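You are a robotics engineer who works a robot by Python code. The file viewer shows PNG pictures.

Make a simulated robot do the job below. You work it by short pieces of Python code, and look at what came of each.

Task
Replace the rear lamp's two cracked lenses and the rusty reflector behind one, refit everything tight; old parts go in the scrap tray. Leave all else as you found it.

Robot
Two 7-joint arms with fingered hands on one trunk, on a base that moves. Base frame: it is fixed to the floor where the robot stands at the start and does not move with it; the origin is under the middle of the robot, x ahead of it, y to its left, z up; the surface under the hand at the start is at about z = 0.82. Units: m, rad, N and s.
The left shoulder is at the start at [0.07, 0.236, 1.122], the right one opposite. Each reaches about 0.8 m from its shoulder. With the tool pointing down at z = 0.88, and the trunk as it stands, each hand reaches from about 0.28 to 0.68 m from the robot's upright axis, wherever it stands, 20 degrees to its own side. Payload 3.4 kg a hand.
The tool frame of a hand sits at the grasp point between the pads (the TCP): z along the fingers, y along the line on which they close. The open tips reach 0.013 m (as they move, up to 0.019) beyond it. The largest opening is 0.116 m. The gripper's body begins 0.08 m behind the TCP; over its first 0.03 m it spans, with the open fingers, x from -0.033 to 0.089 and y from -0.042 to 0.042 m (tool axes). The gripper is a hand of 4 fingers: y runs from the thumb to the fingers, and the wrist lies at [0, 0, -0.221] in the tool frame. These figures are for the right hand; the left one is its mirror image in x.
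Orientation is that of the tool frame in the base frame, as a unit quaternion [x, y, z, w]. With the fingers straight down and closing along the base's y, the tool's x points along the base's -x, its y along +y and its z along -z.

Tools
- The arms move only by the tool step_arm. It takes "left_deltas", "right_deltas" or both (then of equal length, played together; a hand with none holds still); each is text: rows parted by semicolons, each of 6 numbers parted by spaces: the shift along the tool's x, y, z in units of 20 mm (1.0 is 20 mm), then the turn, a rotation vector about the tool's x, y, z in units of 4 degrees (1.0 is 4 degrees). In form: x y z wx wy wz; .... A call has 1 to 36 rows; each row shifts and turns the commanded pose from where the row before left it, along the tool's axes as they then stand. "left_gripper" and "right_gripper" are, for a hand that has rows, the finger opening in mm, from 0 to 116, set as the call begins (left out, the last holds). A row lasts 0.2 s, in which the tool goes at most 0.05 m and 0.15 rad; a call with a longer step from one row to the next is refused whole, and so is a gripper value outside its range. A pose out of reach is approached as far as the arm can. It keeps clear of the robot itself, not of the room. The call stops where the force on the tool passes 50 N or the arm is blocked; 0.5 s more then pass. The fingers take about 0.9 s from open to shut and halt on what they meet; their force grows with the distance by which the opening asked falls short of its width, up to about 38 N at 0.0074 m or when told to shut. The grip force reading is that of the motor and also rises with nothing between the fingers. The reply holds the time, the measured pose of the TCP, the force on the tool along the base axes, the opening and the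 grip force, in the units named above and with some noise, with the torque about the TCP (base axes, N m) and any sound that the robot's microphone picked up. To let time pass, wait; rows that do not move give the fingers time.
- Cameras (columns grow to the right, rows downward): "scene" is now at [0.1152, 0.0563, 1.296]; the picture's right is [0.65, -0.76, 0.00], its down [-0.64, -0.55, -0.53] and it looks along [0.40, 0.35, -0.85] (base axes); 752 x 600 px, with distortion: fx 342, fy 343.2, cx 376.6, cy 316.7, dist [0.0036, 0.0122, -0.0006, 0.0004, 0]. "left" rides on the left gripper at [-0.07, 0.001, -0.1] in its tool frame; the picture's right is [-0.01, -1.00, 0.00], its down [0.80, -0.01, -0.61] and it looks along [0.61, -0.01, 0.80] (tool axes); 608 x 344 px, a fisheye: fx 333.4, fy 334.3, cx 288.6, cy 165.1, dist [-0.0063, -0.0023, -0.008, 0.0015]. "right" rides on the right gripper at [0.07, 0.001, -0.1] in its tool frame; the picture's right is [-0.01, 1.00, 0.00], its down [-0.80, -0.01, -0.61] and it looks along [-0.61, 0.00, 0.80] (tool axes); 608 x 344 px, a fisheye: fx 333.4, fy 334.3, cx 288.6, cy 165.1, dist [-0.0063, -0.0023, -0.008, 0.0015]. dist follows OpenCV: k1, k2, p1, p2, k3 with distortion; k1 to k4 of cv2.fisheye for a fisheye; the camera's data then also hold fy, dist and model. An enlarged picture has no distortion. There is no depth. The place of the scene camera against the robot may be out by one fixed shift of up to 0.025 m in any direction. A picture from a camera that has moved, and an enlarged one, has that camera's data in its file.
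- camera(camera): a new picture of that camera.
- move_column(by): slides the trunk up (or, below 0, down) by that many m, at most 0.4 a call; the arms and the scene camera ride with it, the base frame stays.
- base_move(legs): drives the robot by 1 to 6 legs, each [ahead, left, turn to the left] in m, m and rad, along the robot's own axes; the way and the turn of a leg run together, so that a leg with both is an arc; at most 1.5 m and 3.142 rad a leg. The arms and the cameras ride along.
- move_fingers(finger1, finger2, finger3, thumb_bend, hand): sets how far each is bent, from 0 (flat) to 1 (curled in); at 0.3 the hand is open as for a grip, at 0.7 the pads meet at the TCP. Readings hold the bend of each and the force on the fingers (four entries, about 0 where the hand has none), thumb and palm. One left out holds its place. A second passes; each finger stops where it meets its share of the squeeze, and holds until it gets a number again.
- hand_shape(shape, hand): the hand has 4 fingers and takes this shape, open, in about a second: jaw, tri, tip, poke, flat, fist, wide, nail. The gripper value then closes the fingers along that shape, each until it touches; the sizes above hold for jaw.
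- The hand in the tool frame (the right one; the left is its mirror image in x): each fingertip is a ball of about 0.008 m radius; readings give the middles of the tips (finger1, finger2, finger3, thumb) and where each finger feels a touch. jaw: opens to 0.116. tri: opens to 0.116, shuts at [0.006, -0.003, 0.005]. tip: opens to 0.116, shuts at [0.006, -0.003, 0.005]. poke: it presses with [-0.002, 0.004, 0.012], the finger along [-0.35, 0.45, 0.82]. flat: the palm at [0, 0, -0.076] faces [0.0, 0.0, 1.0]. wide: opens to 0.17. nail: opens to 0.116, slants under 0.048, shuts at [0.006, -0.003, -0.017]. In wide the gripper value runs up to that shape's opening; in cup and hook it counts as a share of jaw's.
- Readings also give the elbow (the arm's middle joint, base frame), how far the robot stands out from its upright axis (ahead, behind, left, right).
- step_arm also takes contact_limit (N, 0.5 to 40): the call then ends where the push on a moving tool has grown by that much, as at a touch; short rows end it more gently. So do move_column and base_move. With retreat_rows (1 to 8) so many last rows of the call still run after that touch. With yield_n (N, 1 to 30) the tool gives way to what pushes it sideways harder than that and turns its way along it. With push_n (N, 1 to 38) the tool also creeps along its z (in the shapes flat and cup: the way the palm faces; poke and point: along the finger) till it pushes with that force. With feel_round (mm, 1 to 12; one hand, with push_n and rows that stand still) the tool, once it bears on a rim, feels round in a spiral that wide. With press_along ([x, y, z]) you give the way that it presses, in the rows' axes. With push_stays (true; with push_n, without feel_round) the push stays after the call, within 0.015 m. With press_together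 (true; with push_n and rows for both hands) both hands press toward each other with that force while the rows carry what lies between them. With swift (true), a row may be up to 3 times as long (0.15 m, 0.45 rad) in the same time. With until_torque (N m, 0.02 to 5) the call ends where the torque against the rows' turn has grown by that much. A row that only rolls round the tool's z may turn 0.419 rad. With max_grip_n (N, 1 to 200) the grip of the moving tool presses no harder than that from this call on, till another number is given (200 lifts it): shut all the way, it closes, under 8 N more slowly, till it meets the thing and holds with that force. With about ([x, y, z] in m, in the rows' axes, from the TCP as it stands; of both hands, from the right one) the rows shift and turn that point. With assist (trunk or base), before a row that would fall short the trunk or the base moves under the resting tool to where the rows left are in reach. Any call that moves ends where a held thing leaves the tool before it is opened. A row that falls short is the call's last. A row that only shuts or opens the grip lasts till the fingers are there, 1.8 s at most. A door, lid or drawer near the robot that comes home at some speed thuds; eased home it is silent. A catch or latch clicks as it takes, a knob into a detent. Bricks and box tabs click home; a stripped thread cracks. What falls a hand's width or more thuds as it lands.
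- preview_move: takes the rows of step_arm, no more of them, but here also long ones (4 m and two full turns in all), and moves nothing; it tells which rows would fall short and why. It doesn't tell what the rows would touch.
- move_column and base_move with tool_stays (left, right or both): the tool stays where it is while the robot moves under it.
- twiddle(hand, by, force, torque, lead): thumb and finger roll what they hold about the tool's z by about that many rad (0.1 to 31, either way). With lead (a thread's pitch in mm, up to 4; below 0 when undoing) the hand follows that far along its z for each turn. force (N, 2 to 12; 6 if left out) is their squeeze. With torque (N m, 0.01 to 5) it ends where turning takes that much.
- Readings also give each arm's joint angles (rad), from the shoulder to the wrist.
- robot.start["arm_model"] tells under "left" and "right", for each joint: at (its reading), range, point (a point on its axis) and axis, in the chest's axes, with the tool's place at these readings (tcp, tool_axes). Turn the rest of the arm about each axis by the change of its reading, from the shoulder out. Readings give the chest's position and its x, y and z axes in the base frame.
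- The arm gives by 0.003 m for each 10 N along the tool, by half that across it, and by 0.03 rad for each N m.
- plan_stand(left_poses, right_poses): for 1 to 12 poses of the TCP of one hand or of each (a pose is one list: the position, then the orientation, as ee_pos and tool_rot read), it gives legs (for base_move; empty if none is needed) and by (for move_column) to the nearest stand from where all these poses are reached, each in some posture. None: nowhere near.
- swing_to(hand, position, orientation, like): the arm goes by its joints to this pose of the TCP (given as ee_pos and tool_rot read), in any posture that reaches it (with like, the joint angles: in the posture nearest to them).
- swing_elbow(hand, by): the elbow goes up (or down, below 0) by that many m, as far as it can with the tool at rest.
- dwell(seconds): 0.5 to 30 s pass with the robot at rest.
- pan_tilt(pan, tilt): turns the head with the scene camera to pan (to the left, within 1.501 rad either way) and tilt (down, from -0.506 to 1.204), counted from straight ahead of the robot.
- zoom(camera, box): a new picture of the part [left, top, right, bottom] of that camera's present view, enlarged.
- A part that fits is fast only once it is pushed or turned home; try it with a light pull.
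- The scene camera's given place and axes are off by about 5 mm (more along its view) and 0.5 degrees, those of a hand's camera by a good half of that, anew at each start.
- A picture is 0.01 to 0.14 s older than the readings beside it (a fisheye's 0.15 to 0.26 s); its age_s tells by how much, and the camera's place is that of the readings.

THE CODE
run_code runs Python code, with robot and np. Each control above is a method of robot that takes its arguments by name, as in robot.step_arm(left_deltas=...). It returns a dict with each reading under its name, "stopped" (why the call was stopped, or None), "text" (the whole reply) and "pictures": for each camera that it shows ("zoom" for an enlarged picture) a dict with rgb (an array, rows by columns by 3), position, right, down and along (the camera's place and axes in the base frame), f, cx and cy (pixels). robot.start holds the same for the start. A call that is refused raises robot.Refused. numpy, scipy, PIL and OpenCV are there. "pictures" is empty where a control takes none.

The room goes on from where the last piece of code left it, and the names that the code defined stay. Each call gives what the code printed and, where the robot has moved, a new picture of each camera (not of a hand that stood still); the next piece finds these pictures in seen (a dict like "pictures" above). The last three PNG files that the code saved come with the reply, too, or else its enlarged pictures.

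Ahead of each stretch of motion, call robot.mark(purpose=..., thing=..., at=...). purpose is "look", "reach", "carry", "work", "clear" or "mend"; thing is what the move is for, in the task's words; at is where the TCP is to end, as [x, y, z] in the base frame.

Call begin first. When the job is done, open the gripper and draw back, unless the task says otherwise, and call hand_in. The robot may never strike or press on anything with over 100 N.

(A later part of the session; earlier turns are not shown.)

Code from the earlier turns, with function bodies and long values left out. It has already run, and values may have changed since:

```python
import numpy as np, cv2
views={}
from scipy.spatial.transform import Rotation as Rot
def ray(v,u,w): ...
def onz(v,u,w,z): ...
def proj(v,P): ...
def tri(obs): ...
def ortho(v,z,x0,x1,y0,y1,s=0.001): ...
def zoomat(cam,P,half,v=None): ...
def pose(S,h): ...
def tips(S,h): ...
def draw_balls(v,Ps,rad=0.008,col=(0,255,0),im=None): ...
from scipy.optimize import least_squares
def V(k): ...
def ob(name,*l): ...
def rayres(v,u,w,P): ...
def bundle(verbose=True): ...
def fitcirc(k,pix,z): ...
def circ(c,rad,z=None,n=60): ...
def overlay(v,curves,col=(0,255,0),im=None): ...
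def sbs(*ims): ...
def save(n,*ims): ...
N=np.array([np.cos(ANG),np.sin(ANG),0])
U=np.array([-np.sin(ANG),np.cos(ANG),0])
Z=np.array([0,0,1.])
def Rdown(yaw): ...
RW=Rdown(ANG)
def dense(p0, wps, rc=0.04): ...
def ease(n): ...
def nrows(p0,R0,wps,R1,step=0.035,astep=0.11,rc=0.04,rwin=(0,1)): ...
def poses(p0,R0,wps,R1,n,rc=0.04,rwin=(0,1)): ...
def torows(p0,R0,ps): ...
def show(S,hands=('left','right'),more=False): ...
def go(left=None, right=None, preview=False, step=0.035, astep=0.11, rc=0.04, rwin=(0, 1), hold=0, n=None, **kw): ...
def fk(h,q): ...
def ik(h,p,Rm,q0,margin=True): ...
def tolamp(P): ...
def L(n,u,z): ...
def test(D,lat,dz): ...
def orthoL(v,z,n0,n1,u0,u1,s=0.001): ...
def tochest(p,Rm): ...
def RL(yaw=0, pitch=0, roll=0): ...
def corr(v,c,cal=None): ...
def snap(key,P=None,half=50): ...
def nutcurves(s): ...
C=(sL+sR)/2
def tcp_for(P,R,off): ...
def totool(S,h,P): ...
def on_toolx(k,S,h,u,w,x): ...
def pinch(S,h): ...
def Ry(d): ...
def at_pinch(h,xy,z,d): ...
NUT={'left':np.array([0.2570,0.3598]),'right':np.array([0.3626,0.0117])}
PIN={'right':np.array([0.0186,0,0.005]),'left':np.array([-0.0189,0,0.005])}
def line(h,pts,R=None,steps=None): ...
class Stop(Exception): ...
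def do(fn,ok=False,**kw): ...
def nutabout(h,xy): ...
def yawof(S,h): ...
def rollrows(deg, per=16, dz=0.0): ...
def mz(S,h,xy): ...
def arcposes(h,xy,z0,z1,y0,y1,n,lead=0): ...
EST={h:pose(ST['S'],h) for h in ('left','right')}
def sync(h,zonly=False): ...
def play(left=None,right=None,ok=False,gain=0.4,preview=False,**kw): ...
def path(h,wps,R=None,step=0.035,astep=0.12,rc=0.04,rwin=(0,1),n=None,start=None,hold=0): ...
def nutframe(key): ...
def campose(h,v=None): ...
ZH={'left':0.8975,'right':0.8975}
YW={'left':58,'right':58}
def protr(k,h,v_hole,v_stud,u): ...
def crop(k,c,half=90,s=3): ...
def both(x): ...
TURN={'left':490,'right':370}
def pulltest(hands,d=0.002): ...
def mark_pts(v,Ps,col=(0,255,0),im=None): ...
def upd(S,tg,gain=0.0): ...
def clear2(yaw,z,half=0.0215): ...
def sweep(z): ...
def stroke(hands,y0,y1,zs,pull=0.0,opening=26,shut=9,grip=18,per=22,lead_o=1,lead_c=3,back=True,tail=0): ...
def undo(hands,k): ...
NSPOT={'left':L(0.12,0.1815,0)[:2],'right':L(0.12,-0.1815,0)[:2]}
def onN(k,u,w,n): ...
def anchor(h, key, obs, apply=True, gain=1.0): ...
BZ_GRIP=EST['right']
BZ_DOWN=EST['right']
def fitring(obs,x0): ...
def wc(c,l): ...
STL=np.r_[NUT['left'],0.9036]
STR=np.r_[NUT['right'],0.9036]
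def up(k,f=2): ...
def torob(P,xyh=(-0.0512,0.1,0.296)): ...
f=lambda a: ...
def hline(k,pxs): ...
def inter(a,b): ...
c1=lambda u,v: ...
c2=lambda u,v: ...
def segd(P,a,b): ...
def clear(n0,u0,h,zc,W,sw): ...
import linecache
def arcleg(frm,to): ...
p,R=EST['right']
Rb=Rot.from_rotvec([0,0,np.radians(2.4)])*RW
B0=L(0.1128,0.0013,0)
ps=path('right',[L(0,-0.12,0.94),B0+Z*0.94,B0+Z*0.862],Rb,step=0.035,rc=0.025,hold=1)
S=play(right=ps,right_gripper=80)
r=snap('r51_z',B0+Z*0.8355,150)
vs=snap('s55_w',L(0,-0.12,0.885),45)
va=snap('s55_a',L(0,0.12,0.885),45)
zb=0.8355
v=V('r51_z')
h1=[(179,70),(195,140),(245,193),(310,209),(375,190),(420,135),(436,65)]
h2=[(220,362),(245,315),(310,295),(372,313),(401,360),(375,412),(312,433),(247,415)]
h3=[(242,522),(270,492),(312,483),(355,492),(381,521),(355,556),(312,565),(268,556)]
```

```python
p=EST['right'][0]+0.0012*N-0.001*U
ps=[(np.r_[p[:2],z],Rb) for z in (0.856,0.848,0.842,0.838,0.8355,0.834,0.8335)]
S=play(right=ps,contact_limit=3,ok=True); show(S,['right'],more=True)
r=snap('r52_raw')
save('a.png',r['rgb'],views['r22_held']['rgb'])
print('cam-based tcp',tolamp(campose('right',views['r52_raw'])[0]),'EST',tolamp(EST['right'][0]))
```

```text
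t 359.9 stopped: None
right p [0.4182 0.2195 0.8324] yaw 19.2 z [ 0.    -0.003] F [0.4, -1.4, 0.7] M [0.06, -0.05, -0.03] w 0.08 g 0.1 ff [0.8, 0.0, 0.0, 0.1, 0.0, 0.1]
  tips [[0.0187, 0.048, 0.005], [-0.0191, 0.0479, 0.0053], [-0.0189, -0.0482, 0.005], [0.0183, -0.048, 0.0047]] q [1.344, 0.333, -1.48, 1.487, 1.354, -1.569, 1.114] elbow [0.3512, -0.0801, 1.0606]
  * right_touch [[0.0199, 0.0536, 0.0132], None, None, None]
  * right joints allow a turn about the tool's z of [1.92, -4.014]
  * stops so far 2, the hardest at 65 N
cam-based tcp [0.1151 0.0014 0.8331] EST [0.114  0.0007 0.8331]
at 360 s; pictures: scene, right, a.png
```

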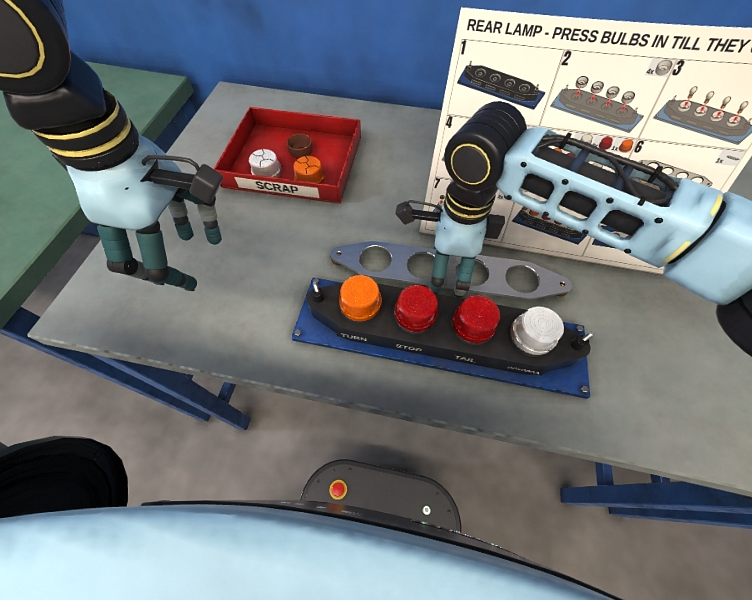

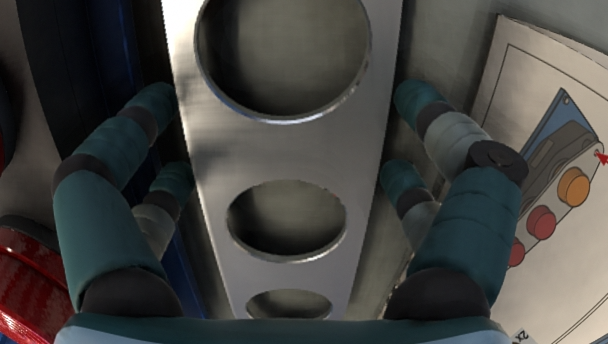

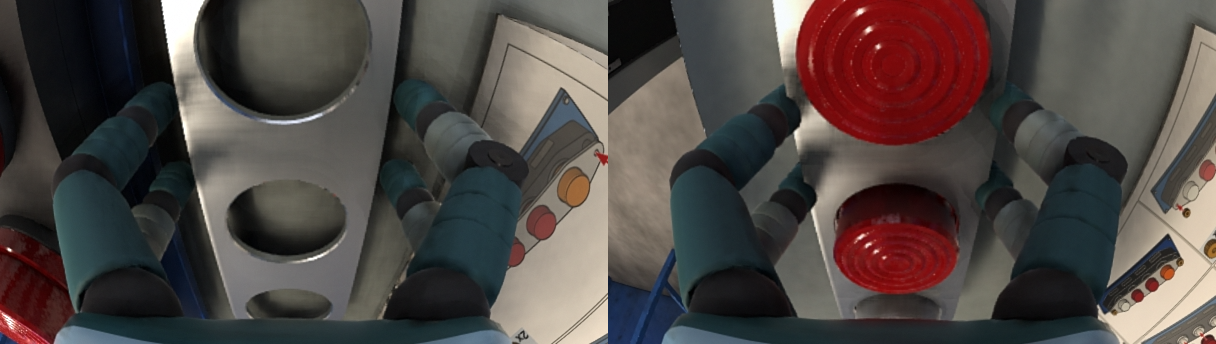

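```python
S=play(right=[EST['right']]*5,right_gripper=55,max_grip_n=16,gain=0); show(S,['right'],more=True)
r=snap('r53_raw')
save('a.png',r['rgb'],views['r22_held']['rgb'])
```

```text
t 361.1 stopped: None
right p [0.4183 0.2196 0.8326] yaw 19.2 z [ 0.002 -0.001] F [-0.2, -0.5, 1.4] M [0.04, -0.07, 0.02] w 0.0617 g 15.7 ff [16.2, 17.1, 15.7, 0.0, 16.0, 0.0]
  tips [[0.019, 0.0418, 0.0053], [-0.0181, 0.0403, 0.0049], [-0.0193, -0.0385, 0.0032], [0.0194, -0.0378, 0.0041]] q [1.344, 0.333, -1.48, 1.487, 1.354, -1.569, 1.114] elbow [0.3512, -0.0801, 1.0606]
  * left_mean force [0.05, -0.05, 0.17]
  * right_mean force [0.03, 0.17, 1.28]
  * right_touch [[0.0191, 0.0368, 0.0009], [-0.0196, 0.0369, -0.0001], [-0.0195, -0.0351, -0.0009], [0.0189, -0.0352, -0.0018]]
  * right joints allow a turn about the tool's z of [1.92, -4.014]
  * stops so far 2, the hardest at 65 N
at 361 s; pictures: scene, right, a.png
```

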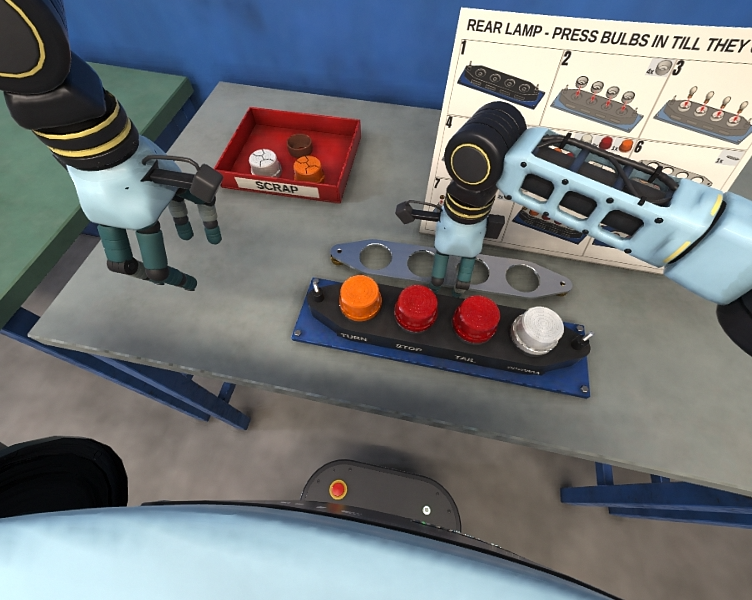

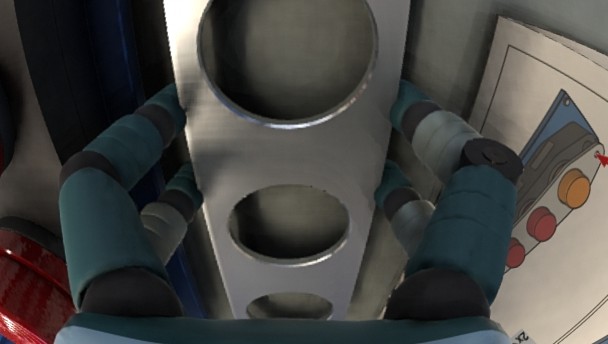

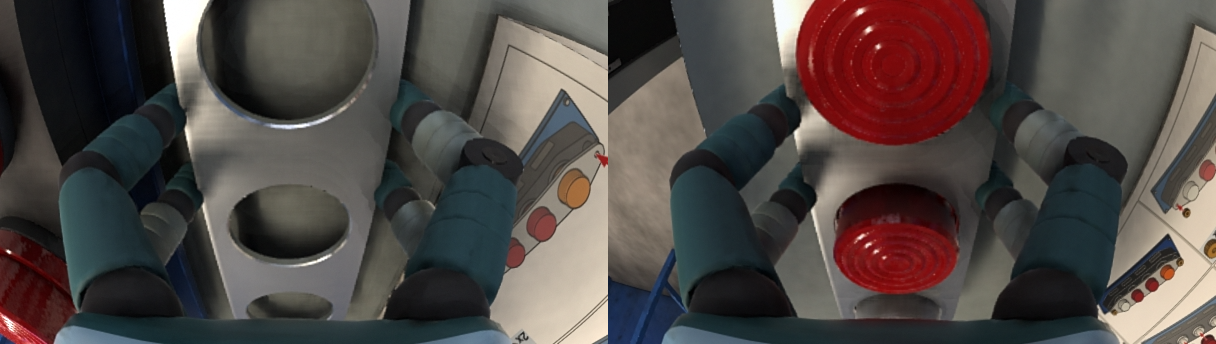

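```python
p,R=EST['right']
robot.mark(purpose='carry',thing='bezel',at=list(L(0,0,0.8845)))
ps=[(p+Z*0.003,R),(p+Z*0.010,R)]
ps+=path('right',[np.r_[p[:2],0.934],L(0,0,0.934),L(0,0,0.924)],RW,start=ps[-1],step=0.026,rc=0.018,hold=1)
assert play(right=ps,preview=True)
S=play(right=ps); show(S,['right'],more=True)
r=snap('r54_z',L(0,0,0.925),165); snap('r54_raw')
vl=snap('s56_l',L(0,0.13,0.905),70); vr=snap('s56_r',L(0,-0.13,0.905),70)
save('a.png',vl['rgb'],vr['rgb'])
save('b.png',r['rgb'])
print('cam-based tcp',tolamp(campose('right',views['r54_z'])[0]),'EST',tolamp(EST['right'][0]))
```

```text
14 every row is in reach
t 364.5 stopped: None
right p [0.3102 0.1847 0.9244] yaw 16.9 z [-0.004  0.005] F [0.8, 0.1, -2.7] M [0.03, 0.02, -0.01] w 0.0616 g 16.0 ff [14.5, 15.6, 14.0, 0.0, 15.5, 0.0]
  tips [[0.0192, 0.0396, 0.0053], [-0.0181, 0.0403, 0.0049], [-0.0193, -0.0385, 0.0032], [0.0194, -0.0378, 0.0041]] q [1.438, 0.463, -1.363, 2.0, 1.524, -1.747, 1.531] elbow [0.3583, -0.1121, 1.0916]
  * right_touch [[0.0191, 0.0373, -0.0017], [-0.0193, 0.037, -0.0019], [-0.0186, -0.0348, -0.0032], [0.0176, -0.0344, -0.0037]]
  * right joints allow a turn about the tool's z of [1.396, -4.538]
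  * stops so far 2, the hardest at 65 N
cam-based tcp [0.0012 0.0002 0.9248] EST [0.    0.    0.924]
at 365 s; pictures: scene, right, a.png, b.png
```

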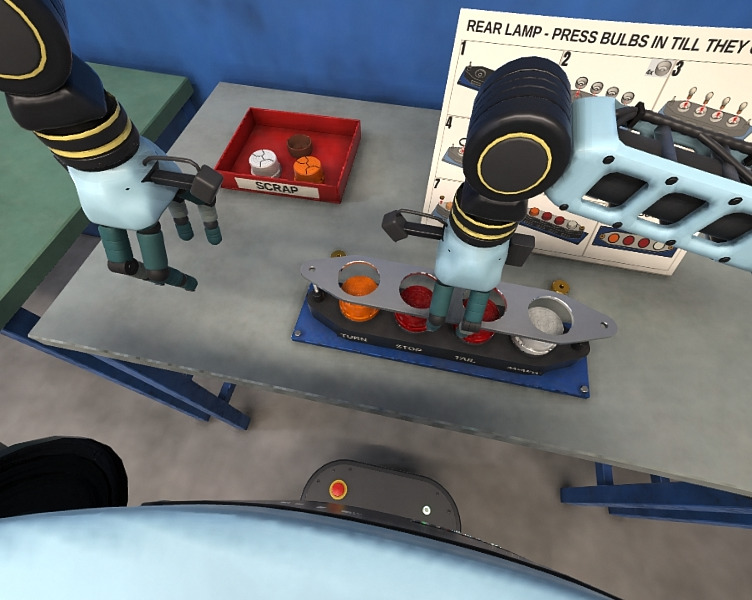

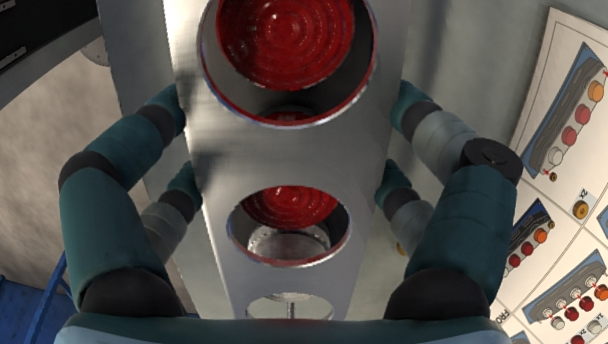

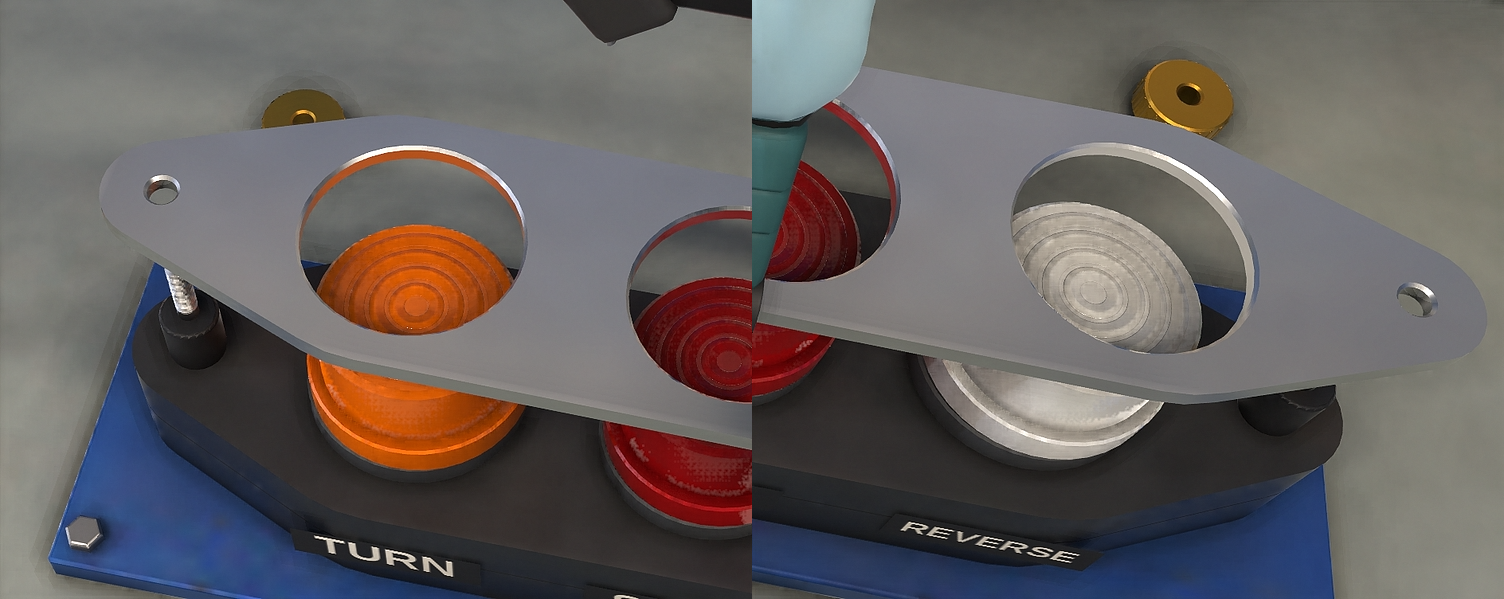

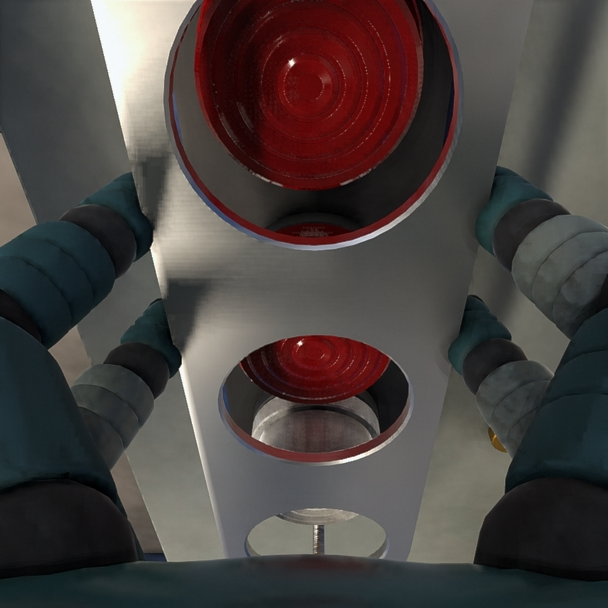

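```python
def fitbezel(obs,pts,lens,x0=None):
    # obs: (key,u0,pixels) hole outlines; pts: (key,u0,pixel) stud hole centres; lens: (key,P,pixel) known points
    keys=sorted({o[0] for o in obs}|{o[0] for o in pts})
    def f(x):
        c=L(*x[:3]); Rz=Rot.from_rotvec(N*x[3]+U*x[4]+Z*x[5]); n=Rz.apply(Z); u=Rz.apply(U); out=[]
        off={k:x[7+3*i:10+3*i] for i,k in enumerate(keys)}
        def hit(k,px):
            o,d=ray(V(k),*px); o=o+off[k]; return o+d*((c-o)@n/(d@n))
        for k,u0,pix in obs:
            for px in pix: out.append((np.linalg.norm(hit(k,px)-(c+u*u0))-x[6])/0.0003)
        for k,u0,px in pts: out+=list((hit(k,px)-(c+u*u0))[:2]/0.0002)
        for k,P,px in lens:
            o,d=ray(V(k),*px); o=o+off[k]; out+=list((o+d*(P[2]-o[2])/d[2]-P)[:2]/0.0002)
        out+=list(x[7:]/0.001)
        return np.array(out)
    r=least_squares(f,np.r_[0,0,0.93,0,0,0,0.0275,np.zeros(3*len(keys))],x_scale=0.001)
    sd=np.sqrt(np.diag(np.linalg.inv(r.jac.T@r.jac)))
    print('centre',r.x[:3].round(4),'rot N,U,Z deg',np.degrees(r.x[3:6]).round(2),'r',r.x[6].round(4),'rms',np.std(r.fun).round(2))
    print('sd',(sd[:3]*1000).round(2),np.degrees(sd[3:6]).round(2),'off',(r.x[7:]*1000).round(1))
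    return r.x
sr=lambda a:[(u-752,w) for u,w in a]
obs=[('r54_z',0.04,[(164,90),(175,155),(215,213),(270,243),(320,250),(385,235),(435,190),(463,100),(448,20),(180,20)]),
     ('r54_z',-0.04,[(219,400),(235,365),(275,341),(315,335),(360,342),(398,365),(413,398),(398,435),(360,459),(315,466),(270,458),(233,433)]),
     ('r54_z',-0.12,[(244,548),(265,520),(318,508),(370,521),(391,548)]),
     ('s56_l',0.12,[(298,245),(312,195),(355,157),(415,145),(475,160),(515,195),(529,245),(510,295),(460,330),(410,337),(350,325),(312,290)]),
     ('s56_r',-0.12,sr([(1010,220),(1025,177),(1065,149),(1115,142),(1180,160),(1235,205),(1259,265),(1250,315),(1215,345),(1165,354),(1100,335),(1040,290)]))]
pts=[('s56_l',0.182,(162,189)),('s56_r',-0.182,(1418-752,299))]
lens=[('r54_z',L(0.0,0.0412,0.9053),(307,83)),('r54_z',L(0.0,-0.040,0.9053),(313,351)),
      ('s56_l',L(0.0,0.12,0.9053),(418,303)),('s56_l',L(0,0.0412,0.9053),(729,362)),('s56_r',L(0,-0.1207,0.9053),(1096-752,297))]
xb=fitbezel(obs,pts,lens)
print(tolamp(STL),tolamp(STR))
```

```text
centre [0.0014 0.0002 0.9305] rot N,U,Z deg [ 0.97  0.19 -0.15] r 0.0276 rms 1.16
sd [0.13 0.13 0.2 ] [0.08 0.25 0.06] off [-0.4 -0.2 -0.9 -0.6  0.2 -1.   0.2  0.8 -0.4]
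[0.0011 0.1822 0.9036] [ 0.001  -0.1816  0.9036]
at 365 s; pictures: none, as the robot has not moved
```

```python
p,R=EST['right']
dR=Rot.from_rotvec(-N*np.radians(0.97)+Z*np.radians(0.15))
RBZ=dR*R
cb=L(0.0014,0.0002,0.9305)
p1=cb+dR.apply(p-cb)-0.0013*N-0.0001*U-Z*0.018
S=play(right=path('right',[p1],RBZ,step=0.007,hold=1),gain=0); show(S,['right'])
r=snap('r55_z',L(0,0,0.907),165); snap('r55_raw')
vl=snap('s57_l',L(0,0.14,0.905),55); vr=snap('s57_r',L(0,-0.14,0.905),55)
save('a.png',vl['rgb'],vr['rgb'])
save('b.png',r['rgb'])
print('cam-based tcp',tolamp(campose('right',views['r55_z'])[0]),'EST',tolamp(EST['right'][0]))
```

```text
t 365.8 stopped: None
right p [0.3094 0.1852 0.906 ] yaw 16.8 z [ 0.004 -0.011] F [-0.5, 0.9, -1.9] M [-0.02, -0.03, 0.03] w 0.0616 g 16.1 ff [14.5, 15.5, 14.0, 0.0, 15.5, 0.0]
  * right_touch [[0.0197, 0.0367, -0.0017], [-0.0184, 0.0368, -0.0007], [-0.0193, -0.0349, -0.0039], [0.0178, -0.0349, -0.0033]]
  * right joints allow a turn about the tool's z of [1.396, -4.538]
  * stops so far 2, the hardest at 65 N
cam-based tcp [0.0006 0.0003 0.905 ] EST [-0.0013 -0.0002  0.906 ]
at 366 s; pictures: scene, right, a.png, b.png
```

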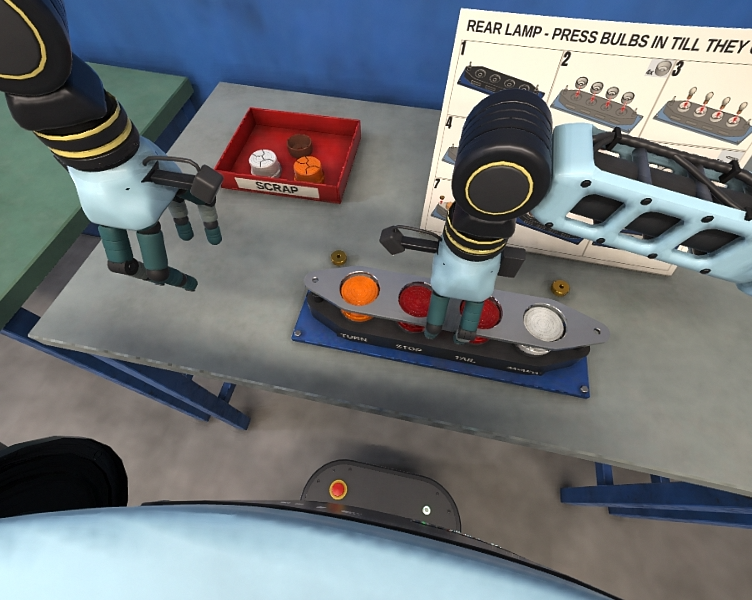

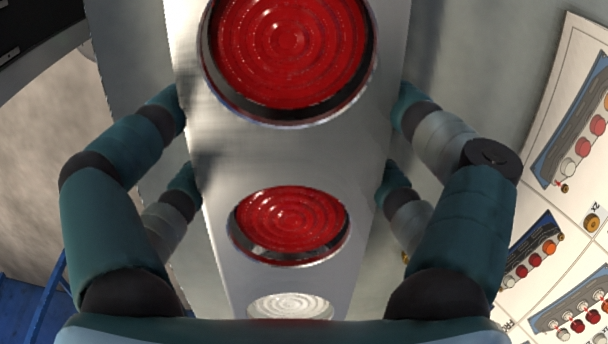

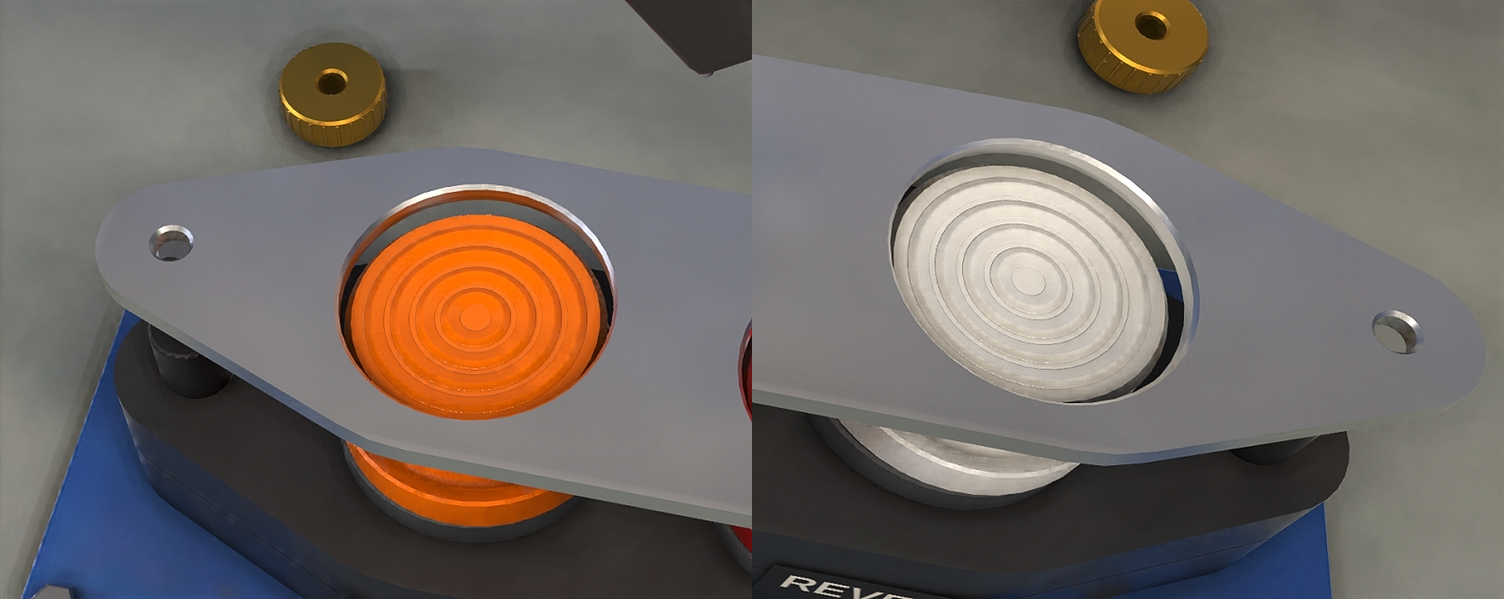

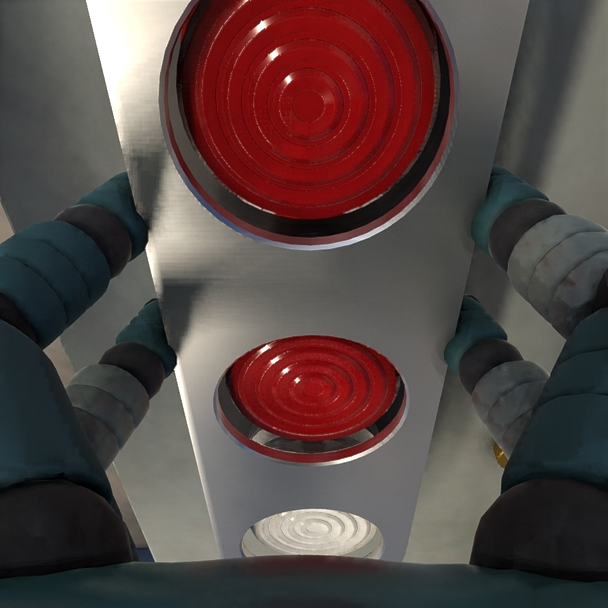

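```python
sh=lambda a,du,dv=0:[(u+du,w+dv) for u,w in a]
obs=[('r55_z',0.04,sh([(164,90),(175,155),(215,213),(270,243),(320,250),(385,235),(435,190),(463,100),(448,20),(180,20)],-4.5)),
     ('r55_z',-0.04,sh([(219,400),(235,365),(275,341),(315,335),(360,342),(398,365),(413,398),(398,435),(360,459),(315,466),(270,458),(233,433)],-4.5)),
     ('r55_z',-0.12,sh([(244,548),(265,520),(318,508),(370,521),(391,548)],-5)),
     ('s57_l',0.12,[(334,305),(350,245),(405,198),(475,184),(545,198),(600,243),(619,300),(598,362),(540,408),(470,420),(400,402),(352,360)]),
     ('s57_r',-0.12,sr([(888,235),(903,185),(945,149),(1010,138),(1090,158),(1160,210),(1199,290),(1190,350),(1145,392),(1080,404),(990,380),(915,315)]))]
pts=[('s57_l',0.182,(171,243)),('s57_r',-0.182,(1399-752,332))]
lens=[('r55_z',L(0.0005,0.0412,0.9053),(309,108)),('r55_z',L(0.0005,-0.040,0.9053),(314,388)),('r55_z',L(0.0005,-0.1207,0.9053),(316,527)),
      ('s57_l',L(0.0005,0.12,0.9053),(475,317)),('s57_r',L(0.0005,-0.1207,0.9053),(1028-752,281))]
xb=fitbezel(obs,pts,lens)
# stud tips relative to the lens centres, from the earlier clear picture
for k,pix in (('s55',[(678-608,270),(1326-608,394)]),): print([tolamp(onz(V(k),u,w,0.9036)) for u,w in pix])
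print('nuts',tolamp(onz(V('s57_l'),332,81,0.8315)),tolamp(onz(V('s57_r'),1151-752,25,0.8315)))
```

```text
centre [-0.0001 -0.0001  0.913 ] rot N,U,Z deg [-0.28  0.63 -0.34] r 0.0276 rms 1.22
sd [0.12 0.14 0.16] [0.08 0.25 0.06] off [-1.3 -0.3  2.1 -0.6 -0.   0.3 -0.1  0.2  0.4]
[array([0.005 , 0.1834, 0.9036]), array([-0.0006, -0.1806,  0.9036])]
nuts [0.1062 0.1843 0.8315] [ 0.12   -0.1824  0.8315]
at 366 s; pictures: none, as the robot has not moved
```

```python
p,R=EST['right']
dR=Rot.from_rotvec(N*np.radians(0.2)+Z*np.radians(0.25))
RBZ=dR*R; p1=p+0.0007*N
robot.mark(purpose='work',thing='bezel',at=list(np.r_[p1[:2],0.882]))
ps=[(p1-Z*d,RBZ) for d in (0.001,0.003,0.005,0.007,0.009,0.012,0.015,0.018,0.021,0.023,0.025,0.027)]
S=play(right=ps,contact_limit=4,ok=True,gain=0); show(S,['right'])
r=snap('r56_z',L(0,0,0.89),165)
vl=snap('s58_l',L(0,0.14,0.89),55); vr=snap('s58_r',L(0,-0.14,0.89),55)
save('a.png',vl['rgb'],vr['rgb'])
save('b.png',r['rgb'])
print('cam-based tcp',tolamp(campose('right',views['r56_z'])[0]),'EST',tolamp(EST['right'][0]))
```

```text
t 368.9 stopped: stopped in row 12 (right hand): the force on the tool changed by as much as was asked; the commanded pose now lies on the row's line, as far along as the tool got
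right p [0.3082 0.1851 0.8804] yaw 17.4 z [ 0.002 -0.014] F [2.9, 1.5, -3.8] M [0.02, -0.01, 0.04] w 0.0519 g 11.0 ff [10.5, 11.7, 10.2, 0.0, 9.0, 0.0]
  * right_touch [[0.0188, 0.0348, -0.0038], [-0.0197, 0.0342, -0.0028], [-0.0185, -0.0362, -0.0135], [0.0188, -0.0359, -0.0136]]
  * right joints allow a turn about the tool's z of [1.571, -4.538]
  * stops so far 2, the hardest at 65 N
  * stopped in row 12 (right hand) the force on the tool changed by as much as was asked; the commanded pose now lies on the row's line, as far along as the tool got
cam-based tcp [ 0.     -0.0005  0.8802] EST [-0.0012  0.0001  0.8815]
at 369 s; pictures: scene, right, a.png, b.png
```

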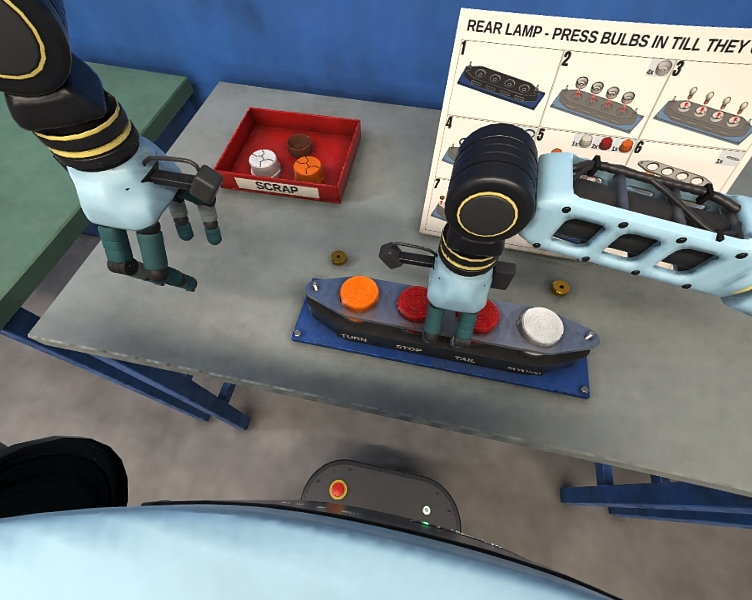

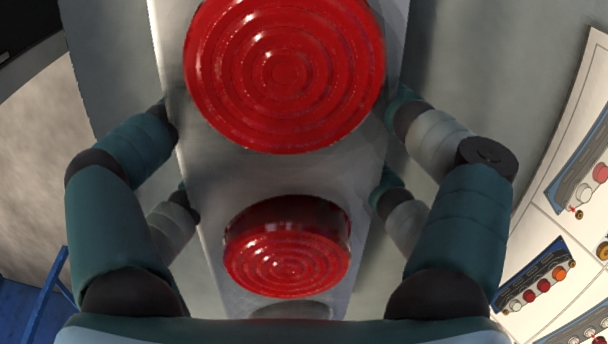

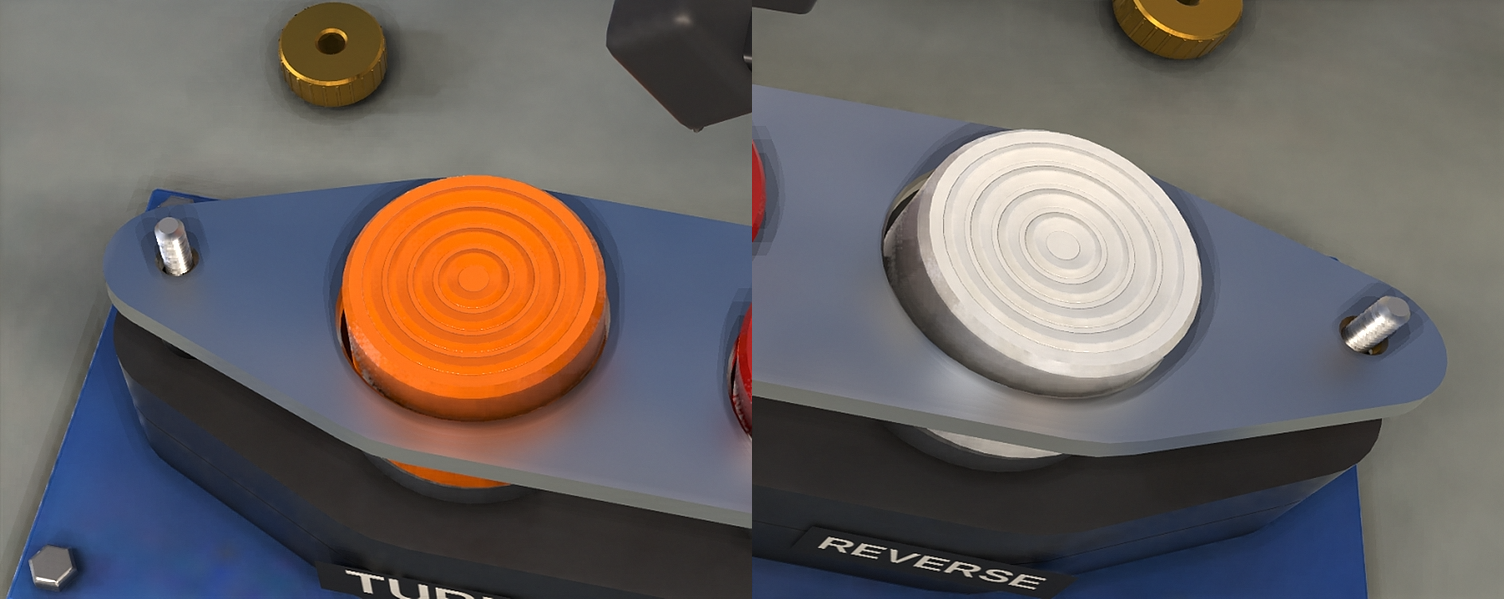

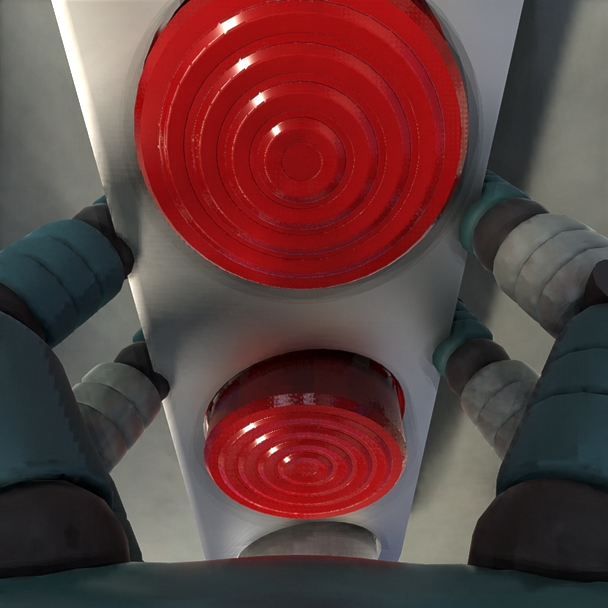

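```python
p,R=EST['right']
robot.mark(purpose='clear',thing='bezel',at=list(p+Z*0.03))
S=play(right=[(p,R)]*4,right_gripper=84,gain=0); show(S,['right'],more=True); print([l for l in S['text'].split('\n') if 'heard' in l])
r=snap('r57_z',L(0,0,0.89),165)
vl=snap('s59_l',L(0,0.14,0.89),55); vr=snap('s59_r',L(0,-0.14,0.89),55)
save('a.png',vl['rgb'],vr['rgb'])
save('b.png',r['rgb'])
save('c.png',views['s13_l']['rgb'],views['s13_r']['rgb'])
```

```text
t 370.9 stopped: None
right p [0.3079 0.1832 0.8816] yaw 17.4 z [ 0.002 -0.014] F [0.6, -0.3, -0.4] M [0.0, -0.02, 0.0] w 0.0842 g 0.0 ff [0.0, 0.0, 0.0, 0.0, 0.0, 0.1]
  tips [[0.0199, 0.0505, 0.0046], [-0.0189, 0.0502, 0.0036], [-0.0185, -0.0499, 0.0049], [0.0192, -0.05, 0.0051]] q [1.372, 0.459, -1.436, 1.997, 1.426, -1.695, 1.517] elbow [0.355, -0.1124, 1.0742]
  * left_mean force [-0.05, 0.03, 0.02]
  * right_mean force [0.67, 0.25, -0.68]
  * right joints allow a turn about the tool's z of [1.571, -4.538]
  * stops so far 2, the hardest at 65 N
[]
at 371 s; pictures: scene, right, a.png, b.png, c.png
```

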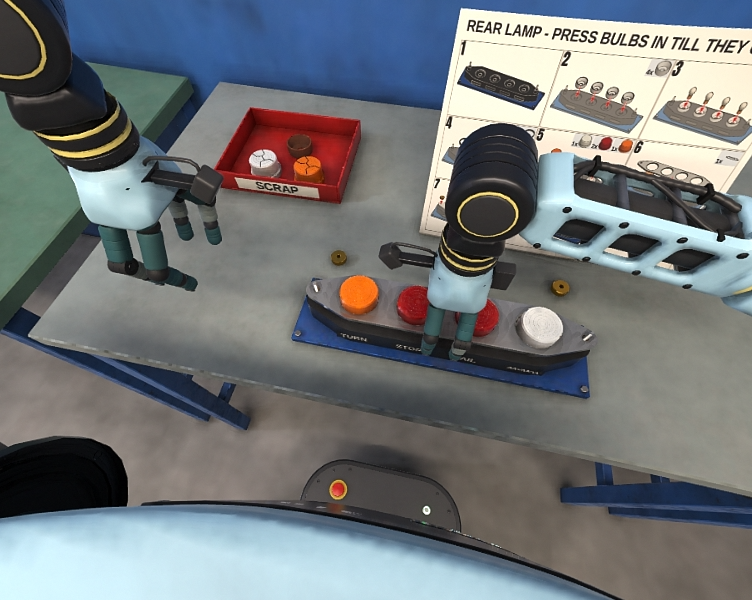

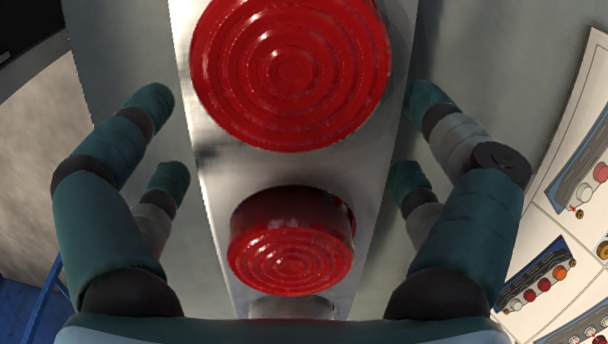

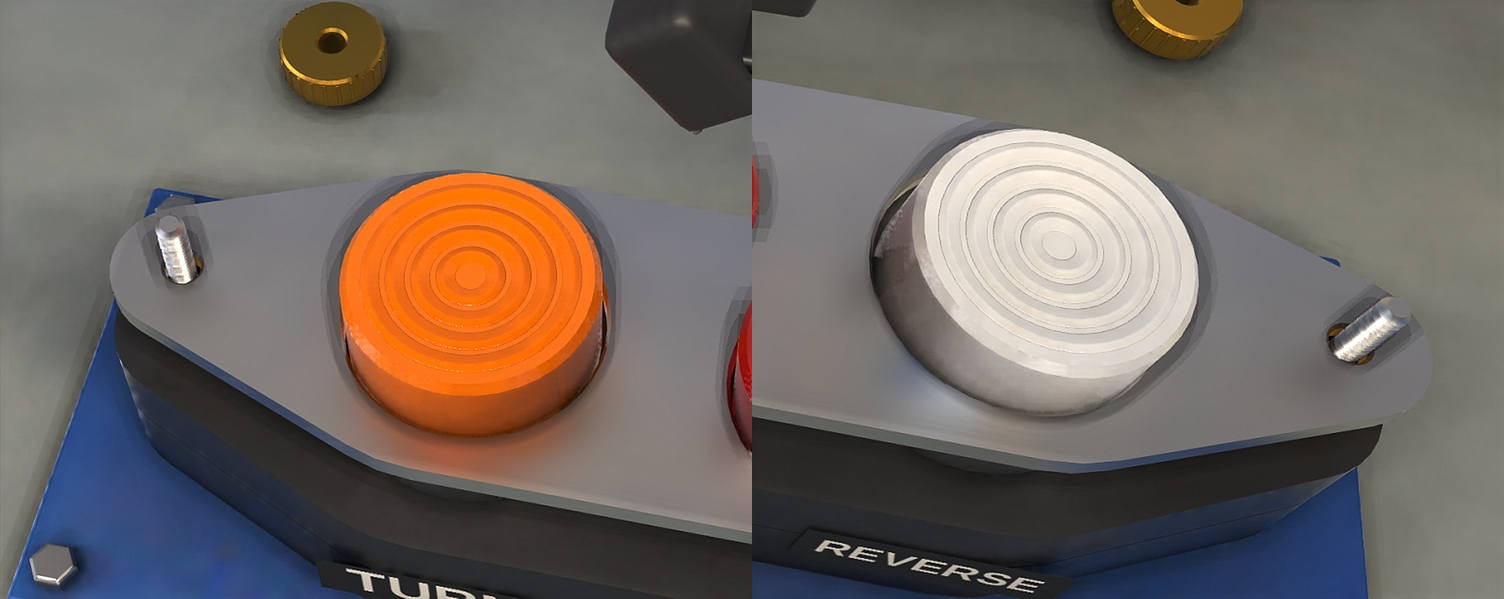

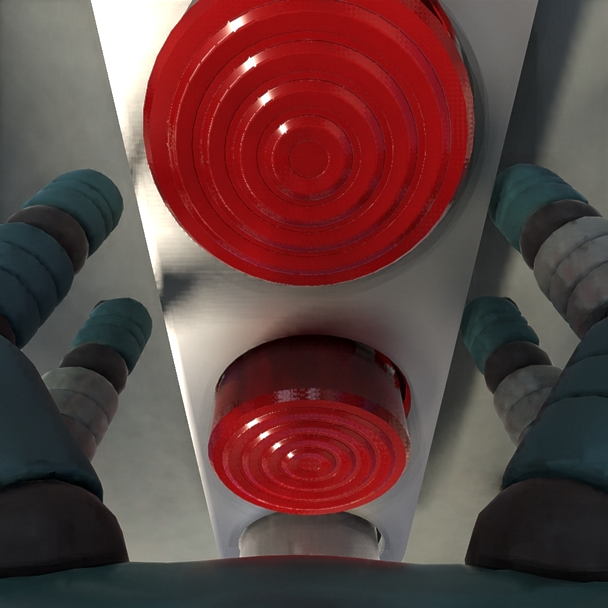

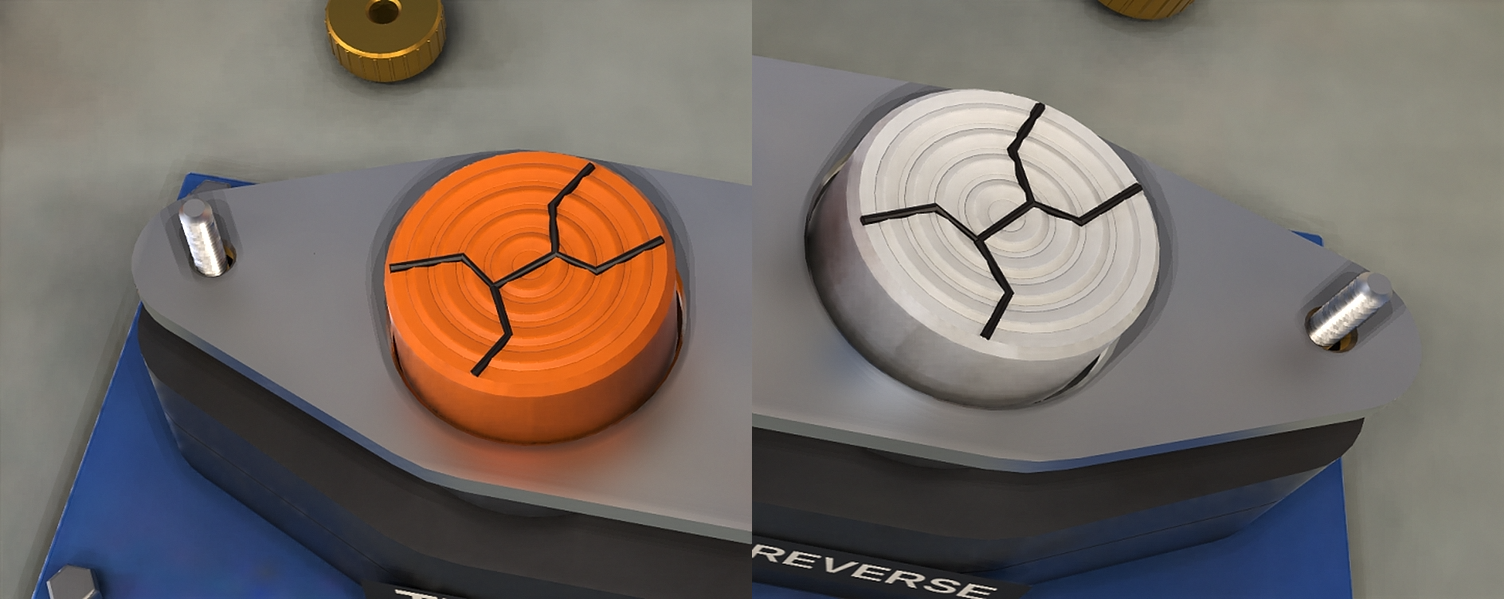

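```python
def onN(k,u,w,n):
    o,d=ray(V(k),u,w); return tolamp(o+d*((n-(o-C)@N)/(d@N)))
print('old L: tip',onN('s13_l',194,207,0),'hole',onN('s13_l',212,260,0),'corner',onN('s13_l',427,470,-0.036),'lens',onN('s13_l',530,262,0))
print('new L: tip',onN('s59_l',167,224,0),'hole',onN('s59_l',182,269,0),'corner',onN('s59_l',378,459,-0.036),'lens',onN('s59_l',470,275,0))
print('old R: tip',onN('s13_r',1376-752,286,0),'hole',onN('s13_r',1331-752,331,0),'corner',onN('s13_r',1030-752,459,-0.036),'lens',onN('s13_r',1008-752,214,0))
print('new R: tip',onN('s59_r',1397-752,309,0),'hole',onN('s59_r',1351-752,345,0),'corner',onN('s59_r',1085-752,462,-0.036),'lens',onN('s59_r',1059-752,244,0))
print(PIN,ZH,YW,TURN,NUT,NSPOT)
```

```text
old L: tip [0.     0.1823 0.9064] hole [0.     0.1821 0.8891] corner [-0.036   0.1315  0.8908] lens [0.     0.1202 0.9073]
new L: tip [0.     0.183  0.9059] hole [-0.      0.1825  0.8894] corner [-0.036   0.1316  0.8921] lens [-0.      0.1209  0.907 ]
old R: tip [ 0.     -0.1811  0.9045] hole [ 0.     -0.1824  0.8873] corner [-0.036  -0.1297  0.8898] lens [ 0.     -0.1197  0.9073]
new R: tip [-0.     -0.1809  0.905 ] hole [-0.     -0.181   0.8891] corner [-0.036  -0.1299  0.8919] lens [-0.     -0.1197  0.9066]
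{'right': array([0.0188, 0.    , 0.0045]), 'left': array([-0.0191,  0.    , -0.017 ])} {'left': 0.9023333333333333, 'right': 0.9023555555555555} {'left': 66, 'right': 66} {'left': 1488, 'right': 1496} {'left': array([0.257 , 0.3598]), 'right': array([0.3626, 0.0117])} {'left': array([0.3552, 0.3905]), 'right': array([0.4765, 0.0464])}
at 371 s; pictures: none, as the robot has not moved
```

```python
PIN['right']=np.array([0.0188,0,-0.017])
NSPOT={'left':L(0.1058,0.1843,0)[:2],'right':L(0.1198,-0.1824,0)[:2]}; NYAW={'left':0,'right':85}
p,R=EST['right']
up=[(p+0.002*N+Z*0.002,R),(p+0.003*N+Z*0.010,R),(p+0.003*N+Z*0.025,R)]
pr=up+path('right',[p+Z*0.075,at_pinch('right',NSPOT['right'],0.965,85),at_pinch('right',NSPOT['right'],0.945,85)],Ry(85),start=up[-1],step=0.035,rwin=(0.15,1),rc=0.025)
pl=path('left',[at_pinch('left',NSPOT['left'],0.945,0)],Ry(0),n=10)
pl=[EST['left']]*(len(pr)-len(pl))+pl
assert play(left=pl,right=pr,preview=True)
robot.mark(purpose='reach',thing='both thumb nuts',at=at_pinch('right',NSPOT['right'],0.83,85).round(4).tolist())
S=play(left=pl,right=pr)
S=do('hand_shape',shape='nail',hand='right')
S=do('hand_shape',shape='nail',hand='left'); show(S,more=True)
vs=snap('s60_m',L(0,0,0.89),75); v2=snap('s60',L(0.03,0,0.87),170)
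save('a.png',vs['rgb'],v2['rgb'])
save('b.png',views['s12_mid']['rgb'],views['s14_mid']['rgb'])
```

```text
20 every row is in reach
t 377.3 stopped: None
left p [0.3515 0.4098 0.9275] yaw 17.2 z [0.004 0.002] F [0.0, 0.5, 0.1] M [0.01, 0.02, -0.02] w 0.1159 g 0.2 ff [0.0, 0.0, 0.1, 0.0, 0.0, 0.1]
  tips [[-0.0192, 0.0651, 0.0049], [0.0186, 0.0652, 0.0046], [0.019, -0.0665, 0.0041], [-0.0187, -0.0661, 0.0051]] q [1.566, 0.773, -1.48, 1.765, 1.578, -1.656, 0.988] elbow [0.098, 0.5793, 1.1199]
right p [0.4969 0.0483 0.9283] yaw 101.6 z [-0.003  0.008] F [-0.7, -0.3, 0.3] M [-0.02, -0.01, 0.03] w 0.1154 g 0.0 ff [0.0, 0.0, 0.1, 0.0, 0.0, 0.1]
  tips [[0.019, 0.0662, 0.005], [-0.019, 0.0655, 0.0049], [-0.0195, -0.0658, 0.005], [0.0173, -0.0659, 0.0031]] q [1.492, 0.824, -1.377, 1.634, 1.529, -1.703, -0.667] elbow [0.3338, -0.2089, 1.1097]
  * stops so far 2, the hardest at 65 N
at 377 s; pictures: scene, right, left, a.png, b.png
```

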